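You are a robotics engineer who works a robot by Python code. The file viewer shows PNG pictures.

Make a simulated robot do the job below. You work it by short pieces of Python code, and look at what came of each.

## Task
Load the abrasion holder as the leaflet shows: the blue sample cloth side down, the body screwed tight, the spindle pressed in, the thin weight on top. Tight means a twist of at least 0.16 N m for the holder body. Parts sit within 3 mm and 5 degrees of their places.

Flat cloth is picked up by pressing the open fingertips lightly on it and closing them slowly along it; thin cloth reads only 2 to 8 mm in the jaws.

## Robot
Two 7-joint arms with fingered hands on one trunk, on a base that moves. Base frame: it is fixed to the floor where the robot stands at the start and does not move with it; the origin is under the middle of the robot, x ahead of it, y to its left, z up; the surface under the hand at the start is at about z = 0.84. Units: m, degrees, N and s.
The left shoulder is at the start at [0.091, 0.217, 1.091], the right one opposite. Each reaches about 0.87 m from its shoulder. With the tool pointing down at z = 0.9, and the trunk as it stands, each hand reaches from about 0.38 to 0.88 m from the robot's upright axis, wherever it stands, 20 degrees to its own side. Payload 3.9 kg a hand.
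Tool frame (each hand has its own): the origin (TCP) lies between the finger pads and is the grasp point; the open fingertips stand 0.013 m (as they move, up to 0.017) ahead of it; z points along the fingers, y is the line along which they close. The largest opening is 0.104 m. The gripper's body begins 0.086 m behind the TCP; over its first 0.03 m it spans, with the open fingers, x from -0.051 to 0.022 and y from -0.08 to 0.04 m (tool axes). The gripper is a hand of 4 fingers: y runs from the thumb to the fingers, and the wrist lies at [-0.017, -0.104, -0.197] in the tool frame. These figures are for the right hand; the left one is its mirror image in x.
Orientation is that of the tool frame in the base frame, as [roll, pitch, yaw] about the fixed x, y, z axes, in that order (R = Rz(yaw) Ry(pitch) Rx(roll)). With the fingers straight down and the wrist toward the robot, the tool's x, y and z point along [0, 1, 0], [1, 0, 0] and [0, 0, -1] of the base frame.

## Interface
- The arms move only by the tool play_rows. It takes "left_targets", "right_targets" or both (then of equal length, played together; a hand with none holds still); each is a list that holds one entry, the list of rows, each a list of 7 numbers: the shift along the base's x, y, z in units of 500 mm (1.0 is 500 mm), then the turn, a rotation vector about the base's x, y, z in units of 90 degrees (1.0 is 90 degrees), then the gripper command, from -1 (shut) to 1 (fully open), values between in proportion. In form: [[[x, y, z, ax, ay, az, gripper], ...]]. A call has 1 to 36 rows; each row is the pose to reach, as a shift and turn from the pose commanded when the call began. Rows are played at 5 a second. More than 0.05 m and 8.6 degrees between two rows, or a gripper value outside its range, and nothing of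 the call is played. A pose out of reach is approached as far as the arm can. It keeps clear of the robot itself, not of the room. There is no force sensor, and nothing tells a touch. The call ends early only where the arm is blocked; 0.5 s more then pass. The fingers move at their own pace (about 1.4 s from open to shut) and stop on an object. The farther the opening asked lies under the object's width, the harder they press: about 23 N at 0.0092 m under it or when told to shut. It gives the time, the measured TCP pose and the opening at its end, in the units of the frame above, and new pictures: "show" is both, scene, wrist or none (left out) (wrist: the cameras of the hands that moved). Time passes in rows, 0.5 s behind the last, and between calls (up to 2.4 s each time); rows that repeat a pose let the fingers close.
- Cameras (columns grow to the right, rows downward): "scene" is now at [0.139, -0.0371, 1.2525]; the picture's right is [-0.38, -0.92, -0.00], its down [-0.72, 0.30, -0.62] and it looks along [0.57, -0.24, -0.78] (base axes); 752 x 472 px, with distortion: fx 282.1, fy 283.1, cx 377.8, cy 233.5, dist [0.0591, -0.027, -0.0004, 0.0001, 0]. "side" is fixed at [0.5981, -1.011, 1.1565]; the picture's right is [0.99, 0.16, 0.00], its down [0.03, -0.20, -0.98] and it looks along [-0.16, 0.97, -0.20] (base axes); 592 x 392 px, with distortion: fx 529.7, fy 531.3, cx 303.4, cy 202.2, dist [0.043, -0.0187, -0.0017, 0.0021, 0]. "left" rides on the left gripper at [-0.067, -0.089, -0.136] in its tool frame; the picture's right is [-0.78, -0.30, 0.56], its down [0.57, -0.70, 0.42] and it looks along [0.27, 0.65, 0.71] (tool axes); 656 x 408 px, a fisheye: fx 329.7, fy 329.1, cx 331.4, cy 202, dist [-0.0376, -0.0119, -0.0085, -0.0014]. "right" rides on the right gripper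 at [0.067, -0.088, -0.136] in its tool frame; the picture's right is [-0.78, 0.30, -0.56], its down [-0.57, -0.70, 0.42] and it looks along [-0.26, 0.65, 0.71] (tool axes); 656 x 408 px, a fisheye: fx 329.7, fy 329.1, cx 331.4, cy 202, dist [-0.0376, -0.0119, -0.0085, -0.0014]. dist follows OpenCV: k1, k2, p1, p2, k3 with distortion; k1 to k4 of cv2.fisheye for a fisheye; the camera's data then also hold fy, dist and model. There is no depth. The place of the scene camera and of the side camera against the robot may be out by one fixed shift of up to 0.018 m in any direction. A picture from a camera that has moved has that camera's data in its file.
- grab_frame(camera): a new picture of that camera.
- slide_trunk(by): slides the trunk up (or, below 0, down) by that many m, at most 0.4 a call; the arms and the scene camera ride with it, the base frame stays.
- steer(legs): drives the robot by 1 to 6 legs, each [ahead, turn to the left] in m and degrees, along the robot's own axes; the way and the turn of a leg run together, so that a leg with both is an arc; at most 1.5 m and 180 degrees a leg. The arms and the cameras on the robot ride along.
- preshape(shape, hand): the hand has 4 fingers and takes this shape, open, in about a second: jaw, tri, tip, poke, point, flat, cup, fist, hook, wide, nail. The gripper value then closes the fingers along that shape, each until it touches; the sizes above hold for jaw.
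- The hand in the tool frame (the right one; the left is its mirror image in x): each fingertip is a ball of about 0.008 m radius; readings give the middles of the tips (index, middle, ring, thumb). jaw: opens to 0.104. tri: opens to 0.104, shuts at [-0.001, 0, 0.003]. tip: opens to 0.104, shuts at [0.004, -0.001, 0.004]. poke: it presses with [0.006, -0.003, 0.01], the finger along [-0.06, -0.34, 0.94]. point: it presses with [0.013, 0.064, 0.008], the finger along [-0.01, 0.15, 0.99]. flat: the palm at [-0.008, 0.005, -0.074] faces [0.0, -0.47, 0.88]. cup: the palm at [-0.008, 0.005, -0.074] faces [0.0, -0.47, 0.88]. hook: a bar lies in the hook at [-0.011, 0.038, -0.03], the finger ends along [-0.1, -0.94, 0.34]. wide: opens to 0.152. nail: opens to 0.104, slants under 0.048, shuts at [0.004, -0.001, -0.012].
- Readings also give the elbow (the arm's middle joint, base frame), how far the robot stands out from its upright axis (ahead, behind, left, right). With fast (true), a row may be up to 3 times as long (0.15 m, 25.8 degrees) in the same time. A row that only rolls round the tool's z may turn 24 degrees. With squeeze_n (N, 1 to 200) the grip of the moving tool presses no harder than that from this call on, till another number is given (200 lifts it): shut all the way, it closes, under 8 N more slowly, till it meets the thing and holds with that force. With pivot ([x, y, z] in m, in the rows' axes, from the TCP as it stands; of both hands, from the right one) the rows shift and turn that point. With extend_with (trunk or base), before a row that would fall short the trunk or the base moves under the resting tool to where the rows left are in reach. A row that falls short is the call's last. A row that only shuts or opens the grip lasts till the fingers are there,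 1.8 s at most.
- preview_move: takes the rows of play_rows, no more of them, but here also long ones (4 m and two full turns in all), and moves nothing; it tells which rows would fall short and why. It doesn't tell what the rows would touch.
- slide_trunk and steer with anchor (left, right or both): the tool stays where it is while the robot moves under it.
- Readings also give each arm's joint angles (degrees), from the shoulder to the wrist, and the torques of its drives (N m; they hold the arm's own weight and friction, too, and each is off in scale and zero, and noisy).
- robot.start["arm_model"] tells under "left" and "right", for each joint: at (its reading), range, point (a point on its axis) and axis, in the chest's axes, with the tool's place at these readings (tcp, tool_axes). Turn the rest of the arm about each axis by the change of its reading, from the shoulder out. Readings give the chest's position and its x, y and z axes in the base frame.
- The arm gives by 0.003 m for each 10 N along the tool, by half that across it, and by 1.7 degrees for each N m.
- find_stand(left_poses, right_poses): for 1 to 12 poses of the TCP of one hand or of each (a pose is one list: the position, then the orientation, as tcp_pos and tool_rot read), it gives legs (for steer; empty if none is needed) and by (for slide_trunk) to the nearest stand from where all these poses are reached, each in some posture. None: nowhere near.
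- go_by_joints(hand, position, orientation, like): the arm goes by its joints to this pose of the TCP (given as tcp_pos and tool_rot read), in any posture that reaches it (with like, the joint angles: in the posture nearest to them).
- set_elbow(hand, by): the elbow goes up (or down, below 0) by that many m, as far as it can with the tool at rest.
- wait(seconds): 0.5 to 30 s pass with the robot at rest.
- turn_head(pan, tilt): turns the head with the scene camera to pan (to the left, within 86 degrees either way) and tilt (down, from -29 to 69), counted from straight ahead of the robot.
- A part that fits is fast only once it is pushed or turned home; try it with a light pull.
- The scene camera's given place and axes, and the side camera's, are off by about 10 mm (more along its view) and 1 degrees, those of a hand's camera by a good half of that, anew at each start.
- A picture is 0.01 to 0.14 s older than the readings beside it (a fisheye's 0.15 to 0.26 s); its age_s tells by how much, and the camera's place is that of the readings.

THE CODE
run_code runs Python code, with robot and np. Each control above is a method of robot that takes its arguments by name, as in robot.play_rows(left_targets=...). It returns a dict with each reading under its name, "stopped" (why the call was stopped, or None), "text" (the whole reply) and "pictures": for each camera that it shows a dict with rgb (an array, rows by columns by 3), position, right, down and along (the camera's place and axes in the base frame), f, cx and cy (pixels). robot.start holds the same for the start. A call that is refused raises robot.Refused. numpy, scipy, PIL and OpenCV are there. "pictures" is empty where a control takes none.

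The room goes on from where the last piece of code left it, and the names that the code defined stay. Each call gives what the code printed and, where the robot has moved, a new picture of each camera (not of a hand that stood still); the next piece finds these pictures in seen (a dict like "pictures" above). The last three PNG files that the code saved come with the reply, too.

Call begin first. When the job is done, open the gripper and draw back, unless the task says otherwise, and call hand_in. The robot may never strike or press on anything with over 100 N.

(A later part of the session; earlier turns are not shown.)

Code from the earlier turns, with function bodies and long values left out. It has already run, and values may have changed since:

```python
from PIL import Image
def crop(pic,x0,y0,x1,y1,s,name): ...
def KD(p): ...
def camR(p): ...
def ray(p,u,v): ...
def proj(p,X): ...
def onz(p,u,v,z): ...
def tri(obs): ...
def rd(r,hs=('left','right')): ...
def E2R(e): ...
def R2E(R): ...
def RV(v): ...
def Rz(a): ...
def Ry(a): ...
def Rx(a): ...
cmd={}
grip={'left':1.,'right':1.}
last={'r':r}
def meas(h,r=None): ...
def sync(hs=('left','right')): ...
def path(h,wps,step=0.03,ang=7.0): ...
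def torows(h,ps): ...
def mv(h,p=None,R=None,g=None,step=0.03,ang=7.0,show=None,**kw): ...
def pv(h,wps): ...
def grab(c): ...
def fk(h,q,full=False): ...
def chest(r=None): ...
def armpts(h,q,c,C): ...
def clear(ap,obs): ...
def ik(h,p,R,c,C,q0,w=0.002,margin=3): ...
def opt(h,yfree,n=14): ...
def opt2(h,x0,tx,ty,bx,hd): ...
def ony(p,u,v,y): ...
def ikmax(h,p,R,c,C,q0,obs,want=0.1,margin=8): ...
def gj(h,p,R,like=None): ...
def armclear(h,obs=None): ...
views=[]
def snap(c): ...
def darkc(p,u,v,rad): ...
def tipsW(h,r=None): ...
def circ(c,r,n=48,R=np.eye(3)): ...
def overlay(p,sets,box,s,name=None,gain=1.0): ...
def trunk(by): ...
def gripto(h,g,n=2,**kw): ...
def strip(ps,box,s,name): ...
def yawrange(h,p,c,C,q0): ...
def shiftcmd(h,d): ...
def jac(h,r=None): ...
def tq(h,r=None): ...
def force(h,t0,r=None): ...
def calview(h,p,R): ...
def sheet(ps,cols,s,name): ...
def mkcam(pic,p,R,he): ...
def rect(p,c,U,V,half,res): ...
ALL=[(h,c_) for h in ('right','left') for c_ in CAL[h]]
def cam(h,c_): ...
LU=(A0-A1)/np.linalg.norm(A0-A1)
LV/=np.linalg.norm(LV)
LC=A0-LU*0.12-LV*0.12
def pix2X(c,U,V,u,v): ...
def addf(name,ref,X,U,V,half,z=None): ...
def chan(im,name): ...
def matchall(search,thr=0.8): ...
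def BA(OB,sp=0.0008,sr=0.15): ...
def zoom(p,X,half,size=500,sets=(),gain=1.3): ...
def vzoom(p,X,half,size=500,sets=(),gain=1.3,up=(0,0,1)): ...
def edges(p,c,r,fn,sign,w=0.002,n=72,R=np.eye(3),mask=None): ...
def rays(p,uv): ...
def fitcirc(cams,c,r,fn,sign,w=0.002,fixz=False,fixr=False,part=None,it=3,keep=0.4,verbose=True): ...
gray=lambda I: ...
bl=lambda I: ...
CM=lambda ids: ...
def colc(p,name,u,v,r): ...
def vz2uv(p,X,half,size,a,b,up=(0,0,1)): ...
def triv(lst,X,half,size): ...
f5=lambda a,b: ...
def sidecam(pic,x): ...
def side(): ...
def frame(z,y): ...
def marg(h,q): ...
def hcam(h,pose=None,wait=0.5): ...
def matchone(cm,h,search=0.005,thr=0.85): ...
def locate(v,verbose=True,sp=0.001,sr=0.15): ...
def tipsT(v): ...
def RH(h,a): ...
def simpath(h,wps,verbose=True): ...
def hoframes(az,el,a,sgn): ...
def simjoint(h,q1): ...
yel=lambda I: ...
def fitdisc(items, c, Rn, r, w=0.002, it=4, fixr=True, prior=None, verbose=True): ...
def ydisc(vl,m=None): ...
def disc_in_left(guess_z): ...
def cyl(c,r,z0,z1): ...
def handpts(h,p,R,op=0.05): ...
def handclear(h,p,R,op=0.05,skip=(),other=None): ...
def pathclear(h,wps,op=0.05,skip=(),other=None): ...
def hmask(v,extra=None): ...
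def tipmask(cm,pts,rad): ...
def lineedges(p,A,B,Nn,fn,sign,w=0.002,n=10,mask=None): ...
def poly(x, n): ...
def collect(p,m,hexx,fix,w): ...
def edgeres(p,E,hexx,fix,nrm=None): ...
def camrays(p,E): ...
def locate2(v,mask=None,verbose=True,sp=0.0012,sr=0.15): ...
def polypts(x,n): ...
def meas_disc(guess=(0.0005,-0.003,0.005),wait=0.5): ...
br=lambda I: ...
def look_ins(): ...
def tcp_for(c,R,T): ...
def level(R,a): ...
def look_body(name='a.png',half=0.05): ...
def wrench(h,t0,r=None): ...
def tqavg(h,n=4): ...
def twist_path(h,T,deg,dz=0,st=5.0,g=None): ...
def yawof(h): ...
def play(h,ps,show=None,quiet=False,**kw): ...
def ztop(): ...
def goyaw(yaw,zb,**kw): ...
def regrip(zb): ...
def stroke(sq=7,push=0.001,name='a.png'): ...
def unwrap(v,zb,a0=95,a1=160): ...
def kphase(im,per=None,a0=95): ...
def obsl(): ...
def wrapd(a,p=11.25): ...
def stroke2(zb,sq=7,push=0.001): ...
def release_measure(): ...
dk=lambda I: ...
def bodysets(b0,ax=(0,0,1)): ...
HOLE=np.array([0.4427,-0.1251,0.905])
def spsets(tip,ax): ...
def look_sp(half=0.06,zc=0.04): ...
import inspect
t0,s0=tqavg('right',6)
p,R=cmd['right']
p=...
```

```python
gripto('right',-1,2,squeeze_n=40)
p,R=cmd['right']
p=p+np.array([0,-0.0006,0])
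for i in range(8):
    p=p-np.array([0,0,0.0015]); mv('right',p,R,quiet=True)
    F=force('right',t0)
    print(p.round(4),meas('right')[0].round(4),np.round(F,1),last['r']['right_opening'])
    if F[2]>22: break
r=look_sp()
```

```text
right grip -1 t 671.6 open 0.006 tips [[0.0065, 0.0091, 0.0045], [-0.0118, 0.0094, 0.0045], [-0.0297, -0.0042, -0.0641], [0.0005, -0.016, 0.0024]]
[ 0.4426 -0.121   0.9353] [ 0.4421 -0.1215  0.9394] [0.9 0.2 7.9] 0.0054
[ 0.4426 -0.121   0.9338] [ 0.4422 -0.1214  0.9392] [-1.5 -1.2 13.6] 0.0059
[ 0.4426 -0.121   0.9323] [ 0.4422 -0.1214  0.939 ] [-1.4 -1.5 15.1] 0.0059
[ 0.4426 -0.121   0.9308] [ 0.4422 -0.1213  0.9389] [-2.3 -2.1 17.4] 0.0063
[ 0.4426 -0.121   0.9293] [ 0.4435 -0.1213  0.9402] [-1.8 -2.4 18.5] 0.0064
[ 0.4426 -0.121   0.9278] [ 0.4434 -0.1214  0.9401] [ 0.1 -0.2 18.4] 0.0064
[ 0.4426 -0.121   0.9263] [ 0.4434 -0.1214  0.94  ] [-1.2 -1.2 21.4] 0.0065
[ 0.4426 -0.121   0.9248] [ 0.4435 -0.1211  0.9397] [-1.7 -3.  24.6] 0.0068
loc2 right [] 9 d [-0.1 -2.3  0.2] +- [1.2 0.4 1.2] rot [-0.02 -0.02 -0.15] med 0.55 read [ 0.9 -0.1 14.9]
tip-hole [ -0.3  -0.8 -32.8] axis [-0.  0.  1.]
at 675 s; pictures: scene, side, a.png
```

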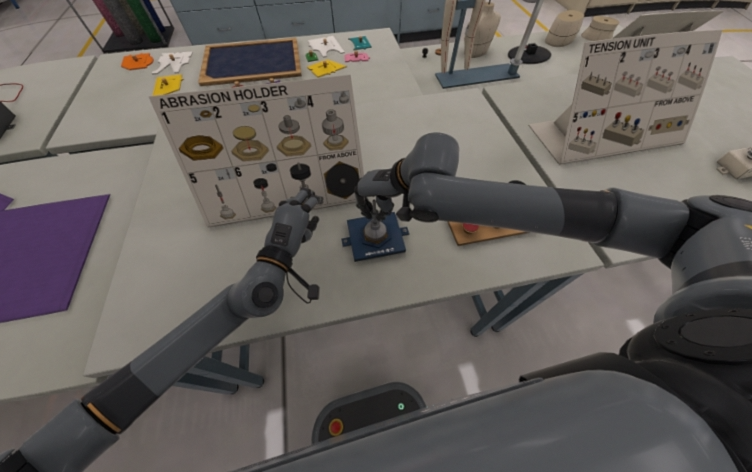

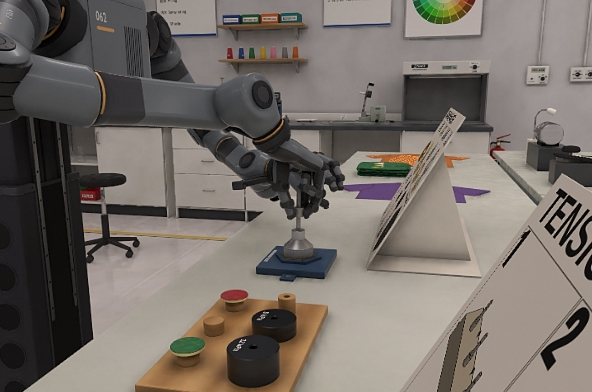

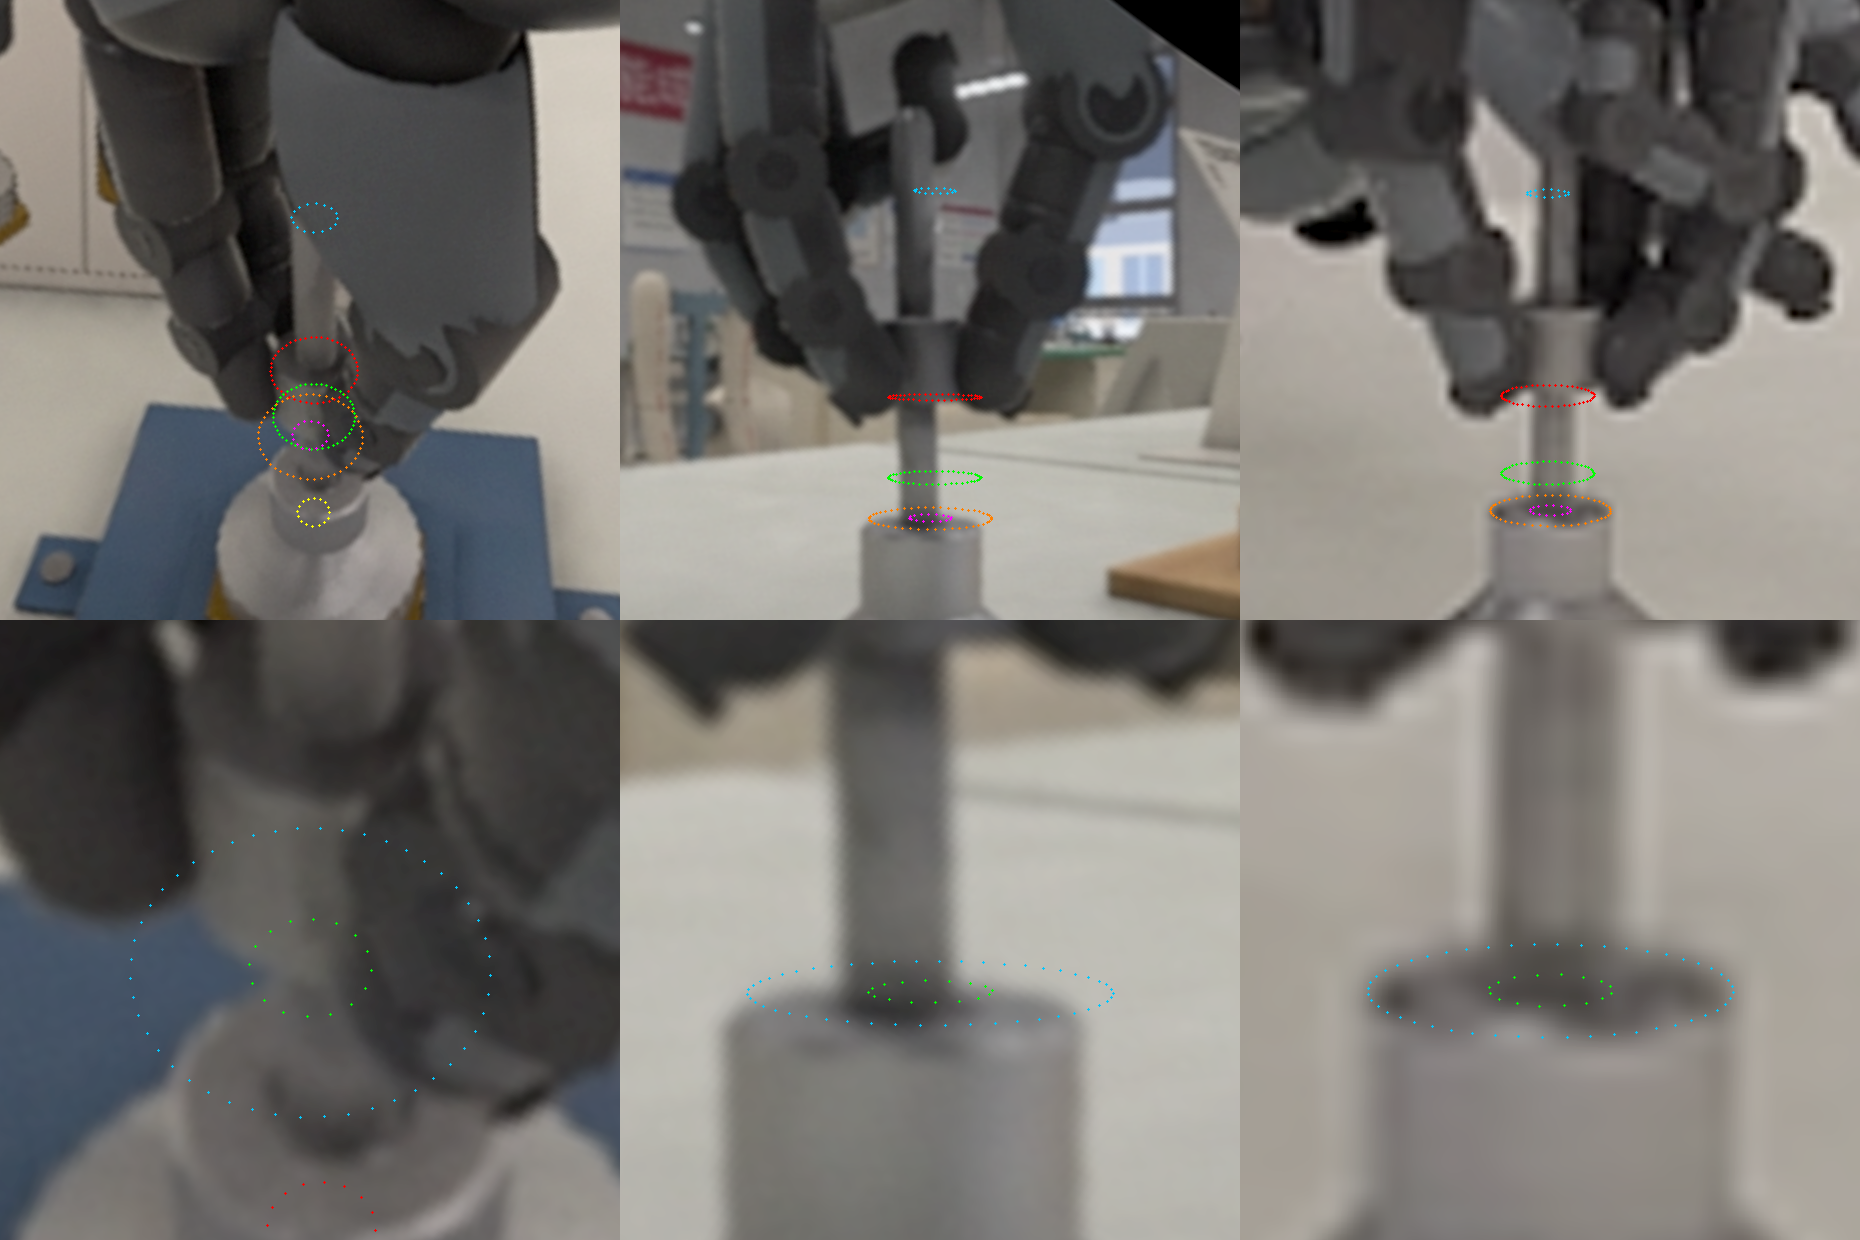

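```python
p,R=cmd['right']
mv('right',[p[0],p[1],0.9385],R,step=0.005)
print(np.round(force('right',t0),1))
tip,vr,vl,sd=look_sp()
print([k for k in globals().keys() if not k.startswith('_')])
```

```text
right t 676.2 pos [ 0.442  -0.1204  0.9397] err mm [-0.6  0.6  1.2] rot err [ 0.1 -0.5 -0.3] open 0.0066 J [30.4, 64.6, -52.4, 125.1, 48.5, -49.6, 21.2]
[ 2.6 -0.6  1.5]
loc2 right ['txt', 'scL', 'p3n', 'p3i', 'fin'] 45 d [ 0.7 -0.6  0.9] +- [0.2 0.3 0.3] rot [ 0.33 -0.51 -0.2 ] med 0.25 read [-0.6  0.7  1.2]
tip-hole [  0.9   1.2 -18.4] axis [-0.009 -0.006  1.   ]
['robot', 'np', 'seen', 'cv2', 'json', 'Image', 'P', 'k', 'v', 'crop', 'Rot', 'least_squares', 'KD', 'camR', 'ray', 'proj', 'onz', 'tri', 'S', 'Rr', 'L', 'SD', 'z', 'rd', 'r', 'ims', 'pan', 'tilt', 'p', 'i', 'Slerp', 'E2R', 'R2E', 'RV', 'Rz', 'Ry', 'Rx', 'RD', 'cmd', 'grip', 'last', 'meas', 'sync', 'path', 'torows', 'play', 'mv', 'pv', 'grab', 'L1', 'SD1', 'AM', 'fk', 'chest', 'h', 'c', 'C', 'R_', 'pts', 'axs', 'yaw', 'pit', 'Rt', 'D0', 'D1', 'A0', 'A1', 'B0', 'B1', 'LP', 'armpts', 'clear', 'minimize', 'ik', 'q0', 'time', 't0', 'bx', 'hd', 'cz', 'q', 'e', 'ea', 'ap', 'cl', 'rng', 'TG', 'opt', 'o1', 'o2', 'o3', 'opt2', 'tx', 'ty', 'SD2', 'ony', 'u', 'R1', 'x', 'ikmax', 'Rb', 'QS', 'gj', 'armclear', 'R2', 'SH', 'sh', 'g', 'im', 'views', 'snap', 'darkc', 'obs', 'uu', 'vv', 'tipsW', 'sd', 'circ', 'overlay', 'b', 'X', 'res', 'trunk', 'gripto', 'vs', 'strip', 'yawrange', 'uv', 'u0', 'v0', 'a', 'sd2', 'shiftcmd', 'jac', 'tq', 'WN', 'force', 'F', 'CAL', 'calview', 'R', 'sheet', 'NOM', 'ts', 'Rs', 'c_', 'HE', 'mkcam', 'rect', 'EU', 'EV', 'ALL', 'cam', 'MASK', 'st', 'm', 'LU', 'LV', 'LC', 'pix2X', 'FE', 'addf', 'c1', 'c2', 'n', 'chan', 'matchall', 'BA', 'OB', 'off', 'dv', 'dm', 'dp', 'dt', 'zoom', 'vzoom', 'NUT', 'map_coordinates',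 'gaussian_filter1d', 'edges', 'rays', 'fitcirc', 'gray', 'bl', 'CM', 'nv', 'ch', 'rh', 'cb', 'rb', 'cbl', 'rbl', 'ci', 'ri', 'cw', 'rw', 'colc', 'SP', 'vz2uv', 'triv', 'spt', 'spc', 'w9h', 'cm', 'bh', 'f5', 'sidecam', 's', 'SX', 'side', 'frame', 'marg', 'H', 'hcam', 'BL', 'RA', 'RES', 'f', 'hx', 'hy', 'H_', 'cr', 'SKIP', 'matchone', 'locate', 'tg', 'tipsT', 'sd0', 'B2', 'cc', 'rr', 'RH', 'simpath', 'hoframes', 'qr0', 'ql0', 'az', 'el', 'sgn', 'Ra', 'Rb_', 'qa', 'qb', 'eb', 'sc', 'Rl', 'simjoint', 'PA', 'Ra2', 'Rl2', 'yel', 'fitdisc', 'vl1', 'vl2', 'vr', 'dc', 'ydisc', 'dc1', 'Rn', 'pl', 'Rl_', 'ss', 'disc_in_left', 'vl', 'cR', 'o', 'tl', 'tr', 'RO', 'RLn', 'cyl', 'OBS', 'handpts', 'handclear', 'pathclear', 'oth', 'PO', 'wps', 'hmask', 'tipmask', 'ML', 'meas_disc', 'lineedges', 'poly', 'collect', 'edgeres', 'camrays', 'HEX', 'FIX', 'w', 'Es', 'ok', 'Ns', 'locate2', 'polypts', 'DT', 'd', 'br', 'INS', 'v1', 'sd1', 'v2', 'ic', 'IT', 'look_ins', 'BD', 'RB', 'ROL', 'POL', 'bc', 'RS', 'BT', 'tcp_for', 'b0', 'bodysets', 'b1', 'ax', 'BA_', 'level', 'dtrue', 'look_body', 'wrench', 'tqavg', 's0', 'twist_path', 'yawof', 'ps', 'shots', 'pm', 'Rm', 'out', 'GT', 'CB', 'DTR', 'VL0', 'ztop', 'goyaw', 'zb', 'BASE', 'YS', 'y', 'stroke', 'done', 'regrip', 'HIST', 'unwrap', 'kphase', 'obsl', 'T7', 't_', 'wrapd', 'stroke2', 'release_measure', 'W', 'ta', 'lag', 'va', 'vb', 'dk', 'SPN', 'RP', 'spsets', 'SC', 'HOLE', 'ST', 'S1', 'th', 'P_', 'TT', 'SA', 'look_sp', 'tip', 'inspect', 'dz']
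at 677 s; pictures: scene, side, a.png
```

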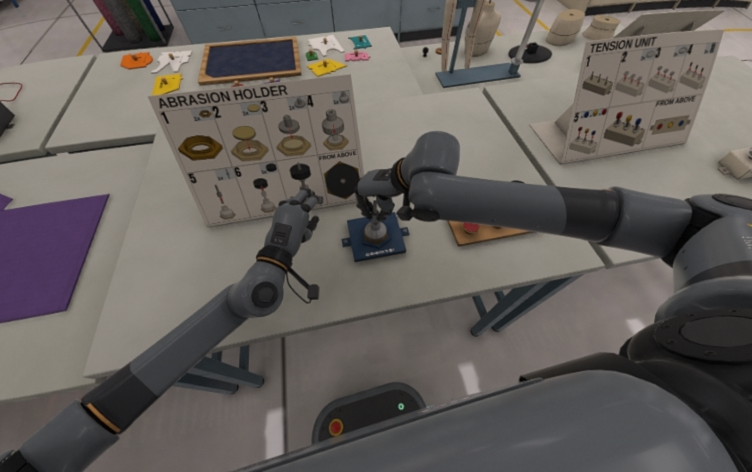

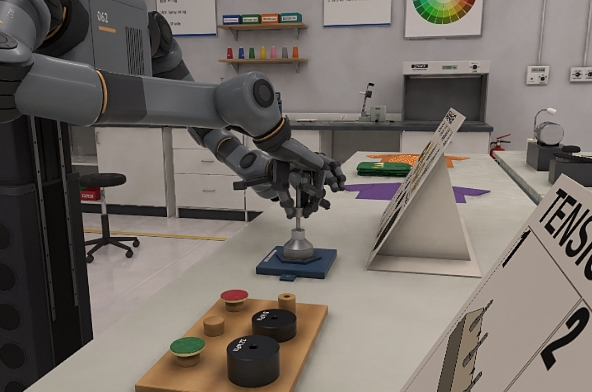

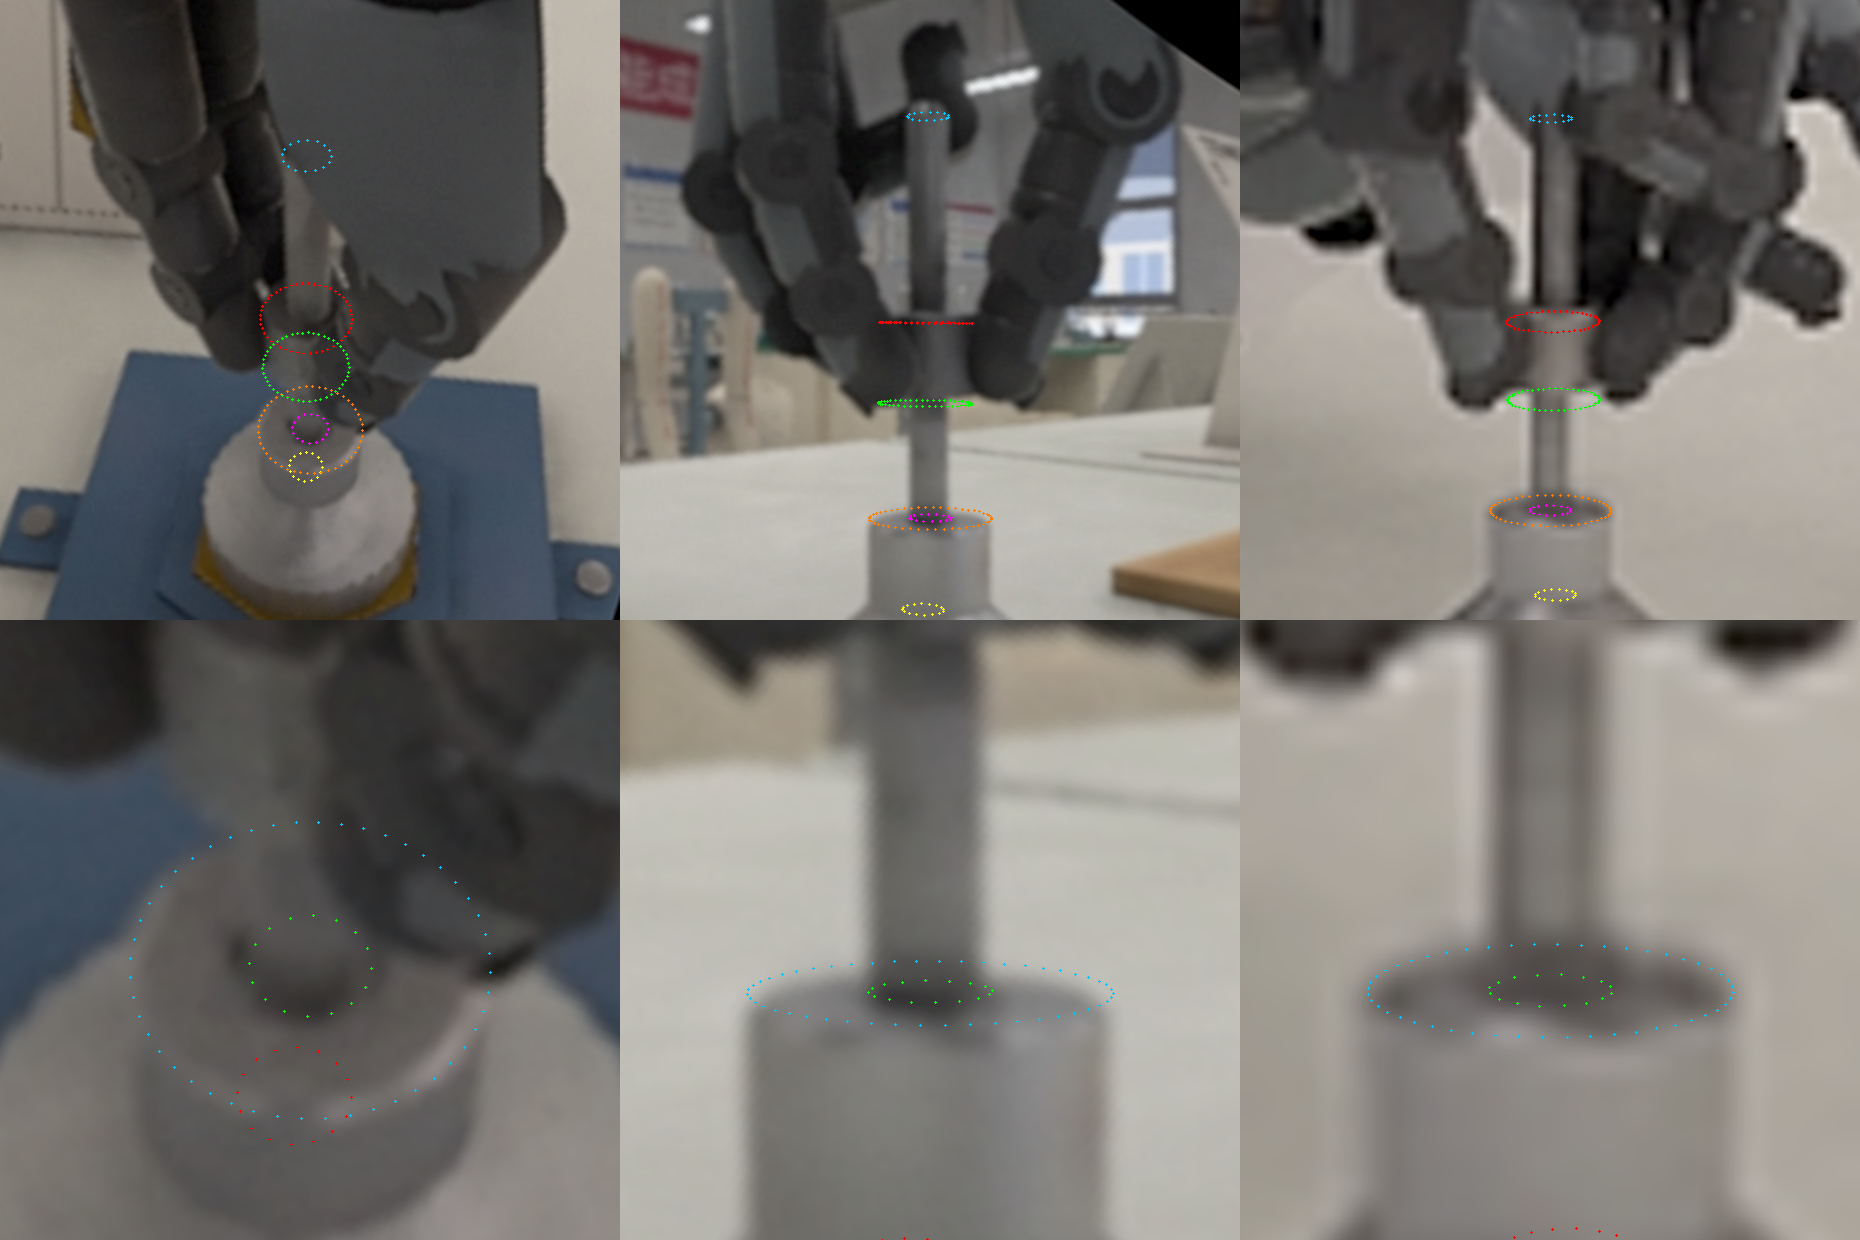

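```python
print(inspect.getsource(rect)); print(LU,LV,LC); print(type(views),len(views)); print(type(ALL), len(ALL))
try:
    print([ (k if isinstance(k,str) else type(k)) for k in ALL][:60])
except Exception as e: print(e)
im=rect(vr,np.array(LC)+0,np.array(LU),np.array(LV),0.24,0.0003)[0]
Image.fromarray((255*(im/255.)**(1/1.4)).astype(np.uint8)).save('a.png')
```

```text
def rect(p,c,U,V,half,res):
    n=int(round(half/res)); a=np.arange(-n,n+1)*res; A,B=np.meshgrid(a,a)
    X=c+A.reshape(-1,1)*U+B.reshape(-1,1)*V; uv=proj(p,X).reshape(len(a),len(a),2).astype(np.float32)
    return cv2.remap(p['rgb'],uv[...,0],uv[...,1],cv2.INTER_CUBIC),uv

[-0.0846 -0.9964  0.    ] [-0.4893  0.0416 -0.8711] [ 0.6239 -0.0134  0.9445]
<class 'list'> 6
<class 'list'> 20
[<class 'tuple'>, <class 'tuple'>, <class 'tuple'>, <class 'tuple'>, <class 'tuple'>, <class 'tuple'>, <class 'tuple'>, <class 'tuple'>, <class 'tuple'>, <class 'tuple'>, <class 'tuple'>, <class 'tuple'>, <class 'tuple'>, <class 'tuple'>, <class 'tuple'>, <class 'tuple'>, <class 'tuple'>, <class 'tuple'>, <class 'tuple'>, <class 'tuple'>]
at 677 s; pictures: a.png
```

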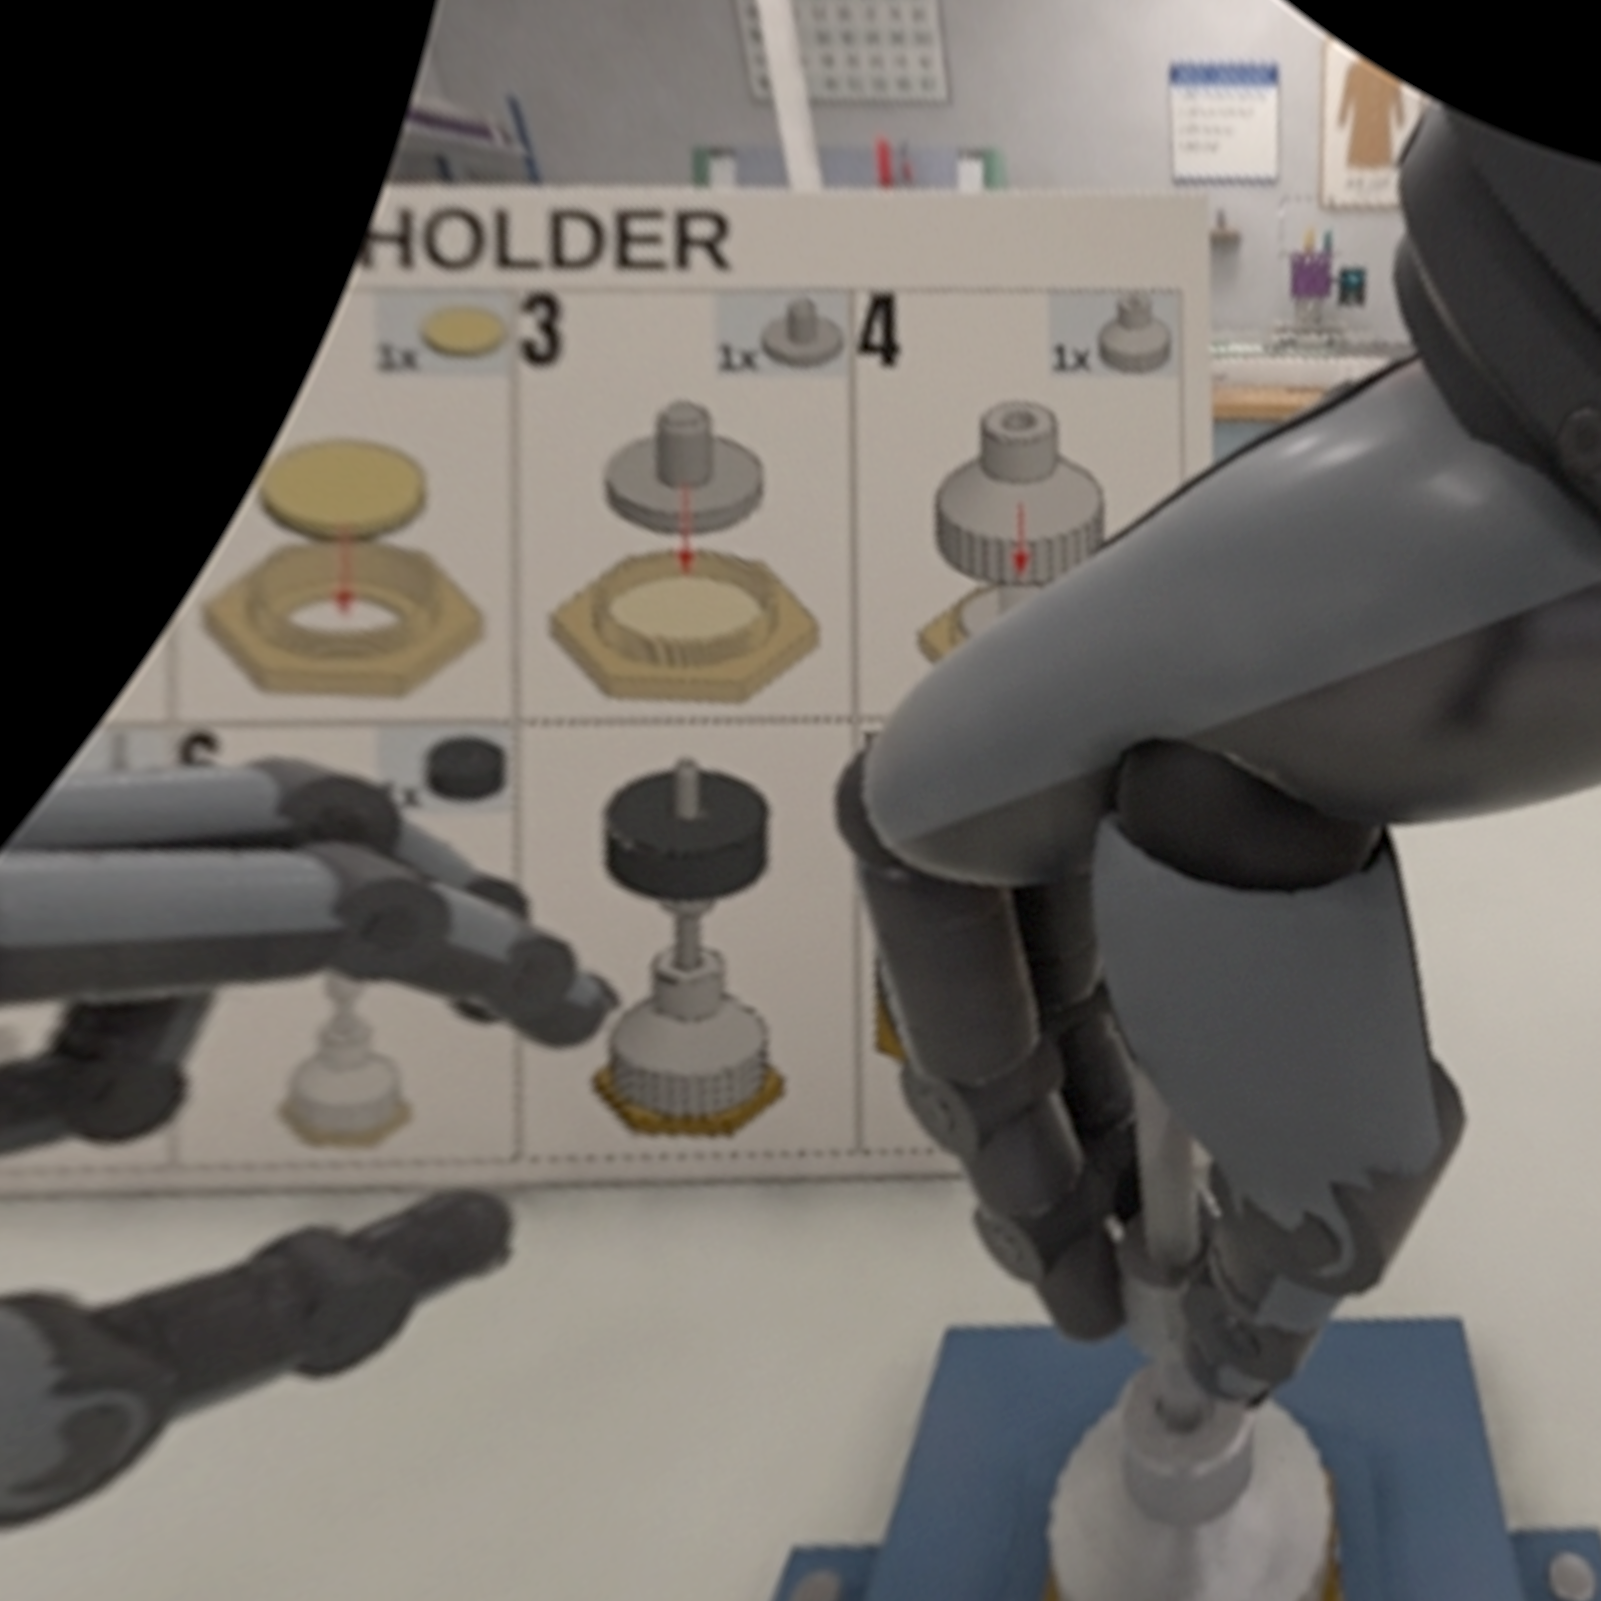

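```python
c=np.array(LC)+np.array(LU)*(688-800)*0.0003+np.array(LV)*(945-800)*0.0003
vs_=[vr]+[locate2(hcam('right')) for _ in range(3)]
im=np.mean([rect(v,c,np.array(LU),np.array(LV),0.065,0.0001)[0].astype(float) for v in vs_[1:]],0)
im=(255*(np.clip(im*1.25,0,255)/255.)**(1/1.7)).astype(np.uint8)
Image.fromarray(im).save('a.png')
```

```text
loc2 right ['txt', 'scL', 'p3n', 'p3i', 'fin'] 45 d [ 0.7 -0.7  0.9] +- [0.2 0.3 0.3] rot [ 0.34 -0.52 -0.22] med 0.26 read [-0.6  0.6  1.2]
loc2 right ['txt', 'scL', 'p3n', 'p3i', 'fin'] 45 d [ 0.6 -0.6  0.9] +- [0.2 0.3 0.3] rot [ 0.32 -0.53 -0.24] med 0.32 read [-0.6  0.6  1.2]
loc2 right ['txt', 'scL', 'p3n', 'p3i', 'fin'] 45 d [ 0.6 -0.6  1. ] +- [0.2 0.3 0.3] rot [ 0.3  -0.55 -0.25] med 0.35 read [-0.6  0.6  1.2]
at 678 s; pictures: scene, side, a.png
```

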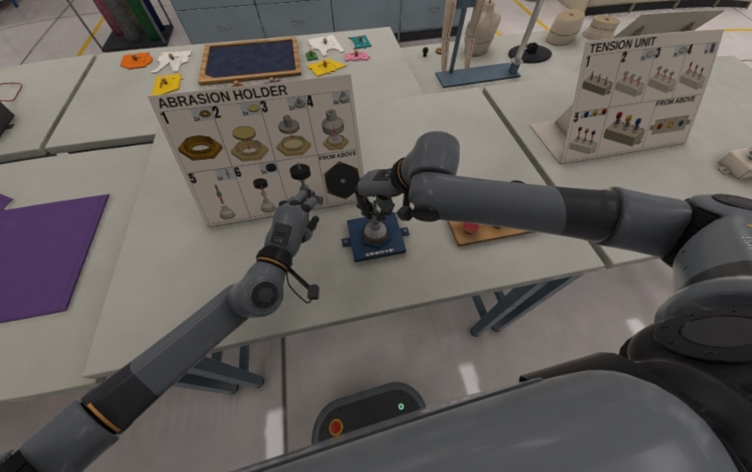

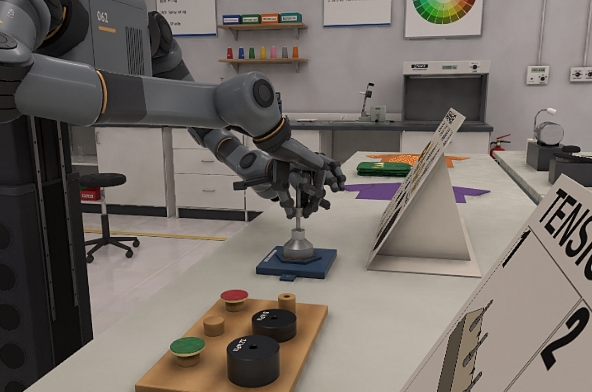

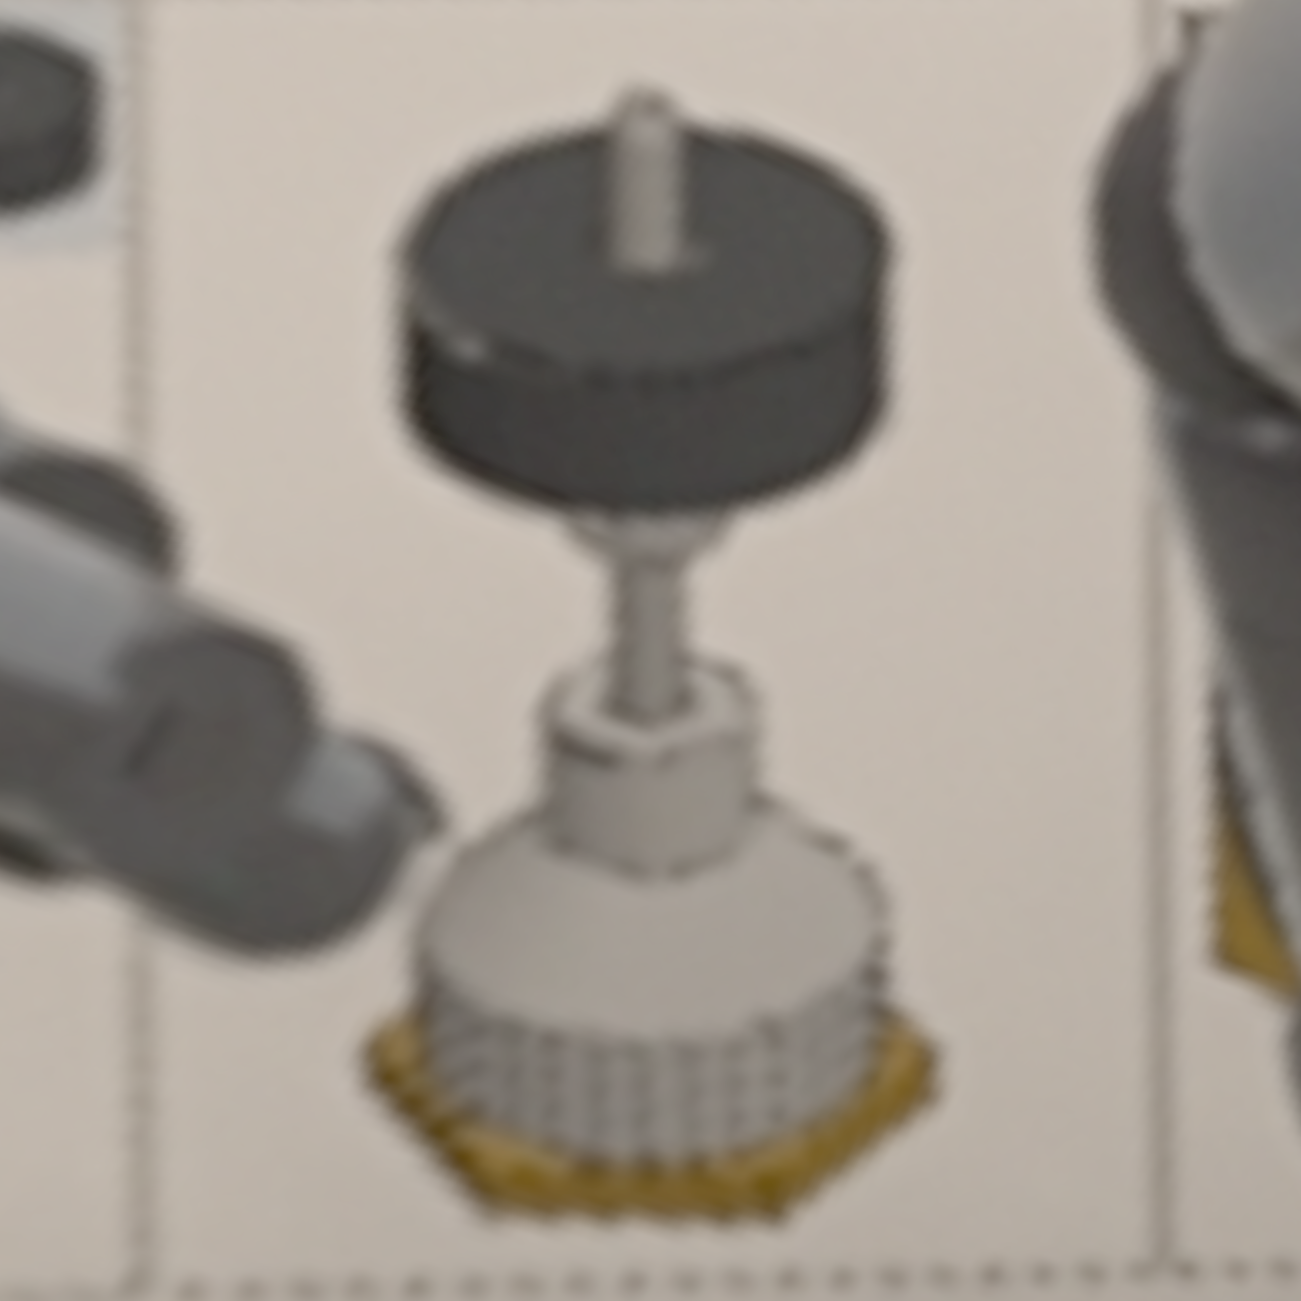

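```python
p,R=cmd['right']
ims=[]
def lk():
    vl=obsl(); sd=side()
    return [vzoom(x,HOLE+[0,0,0.0],0.05,620,sets=[circ(HOLE,0.0118)]) for x in (vl,sd)]
a=lk()
for z_ in (0.9405,0.942,0.9435):
    mv('right',[p[0],p[1],z_],R,quiet=True)
    print(z_,meas('right')[0].round(4),np.round(force('right',t0),1))
b=lk()
sheet(a+b,2,1,'a.png')
```

```text
0.9405 [ 0.442  -0.1205  0.9399] [ 2.1  0.5 -0.2]
0.942 [ 0.442  -0.1207  0.9401] [ 2.8  1.4 -4.8]
0.9435 [ 0.4433 -0.1215  0.9417] [ 2.1  1.  -4.5]
at 680 s; pictures: scene, side, a.png
```

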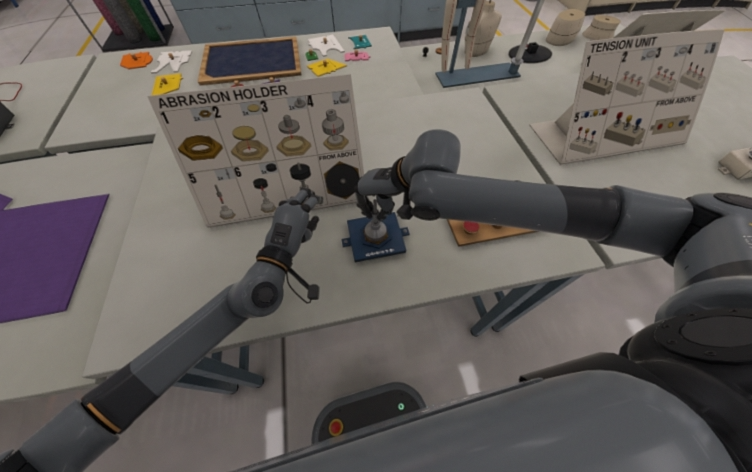

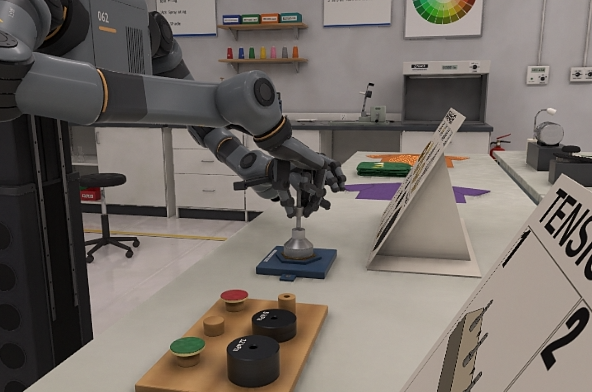

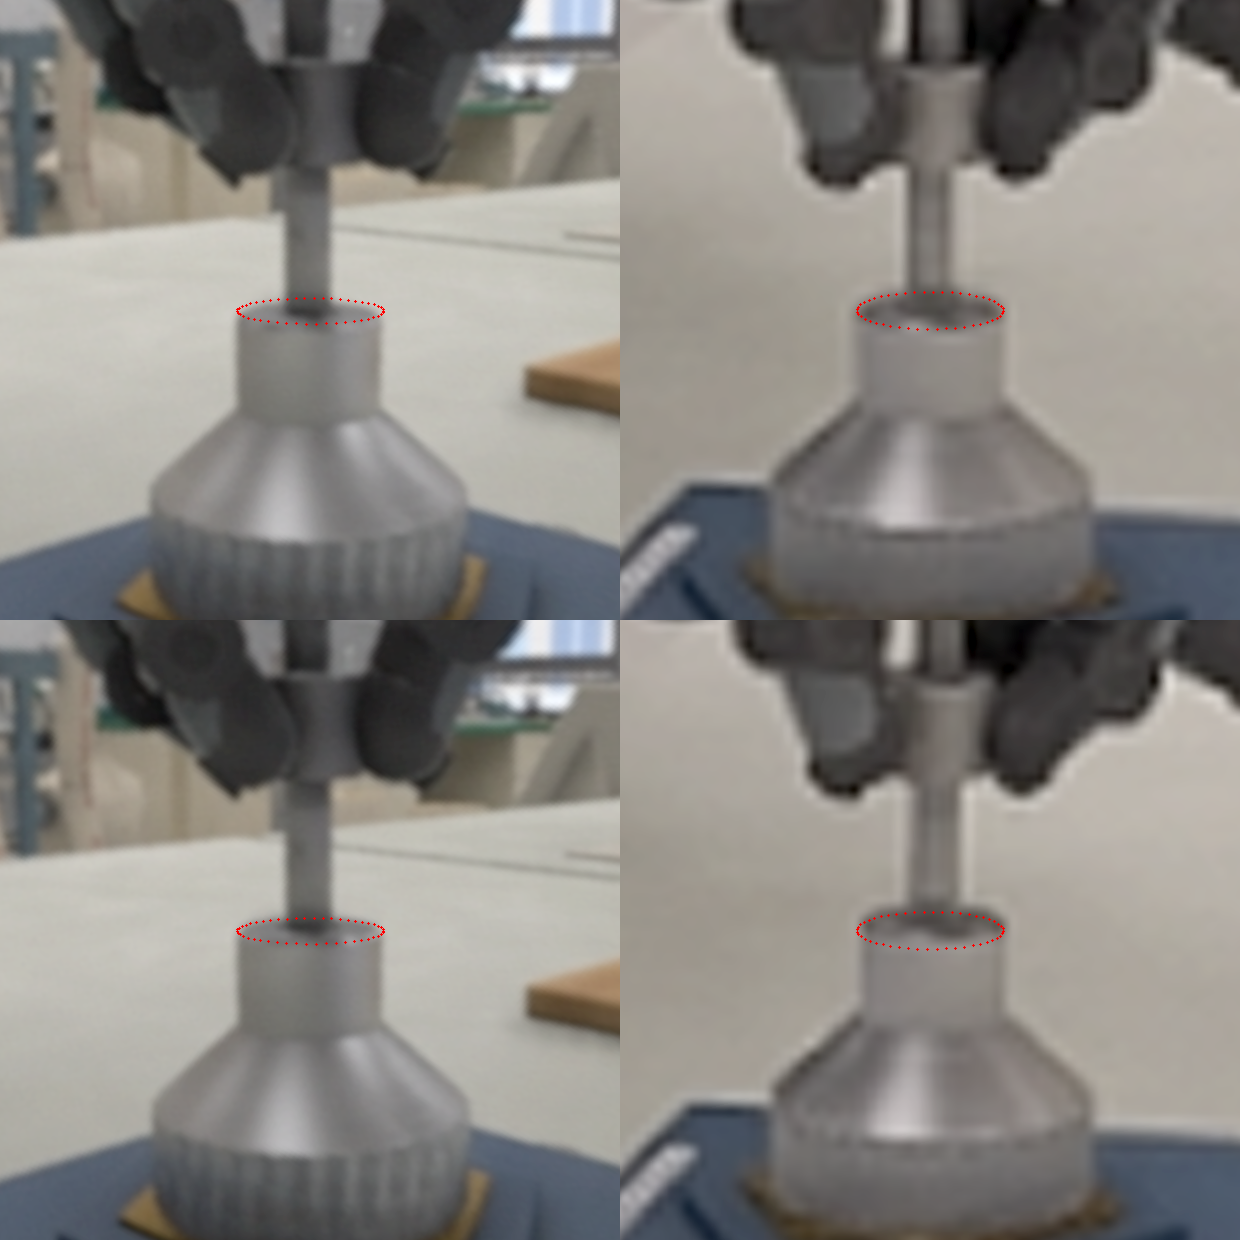

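```python
p,R=cmd['right']
mv('right',[p[0],p[1],0.932],R,step=0.003)
print(np.round(force('right',t0),1))
mv('right',[p[0],p[1],0.9392],R,step=0.003)
print(np.round(force('right',t0),1))
for g in (-0.75,-0.6,-0.3): gripto('right',g,1)
a=lk()
mv('right',[p[0],p[1],1.03],R,step=0.015)
vl=obsl(); sd=side(); vr=locate2(hcam('right'))
TOPS=HOLE+[0,0,0.080]
sets=[circ(HOLE,0.0118),circ(HOLE+[0,0,0.039],0.009),circ(TOPS,0.004,n=16)]
sheet([vzoom(x,HOLE+[0,0,0.025],0.075,620,sets=sets) for x in (vr,vl,sd)],3,1,'a.png')
```

```text
right t 680.6 pos [ 0.4432 -0.1222  0.939 ] err mm [ 0.6 -1.2  7. ] rot err [ 0.2 -0.8 -0.4] open 0.0065 J [30.2, 64.2, -52.4, 124.7, 48.1, -49.2, 21.0]
[-2.7 -3.6 14.4]
right t 681.4 pos [ 0.4424 -0.1215  0.9402] err mm [-0.2 -0.5  1. ] rot err [ 0.3 -0.6 -0.2] open 0.0059 J [30.4, 64.5, -52.3, 125.0, 48.6, -49.6, 21.0]
[1.2 0.  0.4]
right grip -0.75 t 682.4 open 0.013 tips [[0.0081, 0.0113, 0.004], [-0.0107, 0.0121, 0.0042], [-0.0297, -0.0042, -0.0641], [0.0004, -0.0198, 0.0029]]
right grip -0.6 t 683.3 open 0.0213 tips [[0.0079, 0.0178, 0.0044], [-0.0115, 0.0174, 0.0036], [-0.0297, -0.0068, -0.0549], [0.0004, -0.0198, 0.0029]]
right grip -0.3 t 684.1 open 0.0345 tips [[0.0085, 0.0255, 0.004], [-0.0118, 0.0266, 0.0039], [-0.0304, -0.0066, -0.0544], [0.0008, -0.0258, 0.0031]]
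right t 686.0 pos [ 0.4435 -0.1227  1.0314] err mm [ 0.9 -1.7  1.4] rot err [ 0.1 -0.4 -0.4] open 0.0346 J [37.6, 70.9, -45.4, 131.6, 61.6, -56.4, 22.3]
loc2 right ['txt', 'scL', 'scR', 'p3i'] 51 d [ 2.  -1.8  0.5] +- [0.6 0.7 0.5] rot [ 0.16 -0.27 -0.36] med 0.27 read [ 1.1 -1.8  1.3]
at 686 s; pictures: scene, right, side, a.png
```

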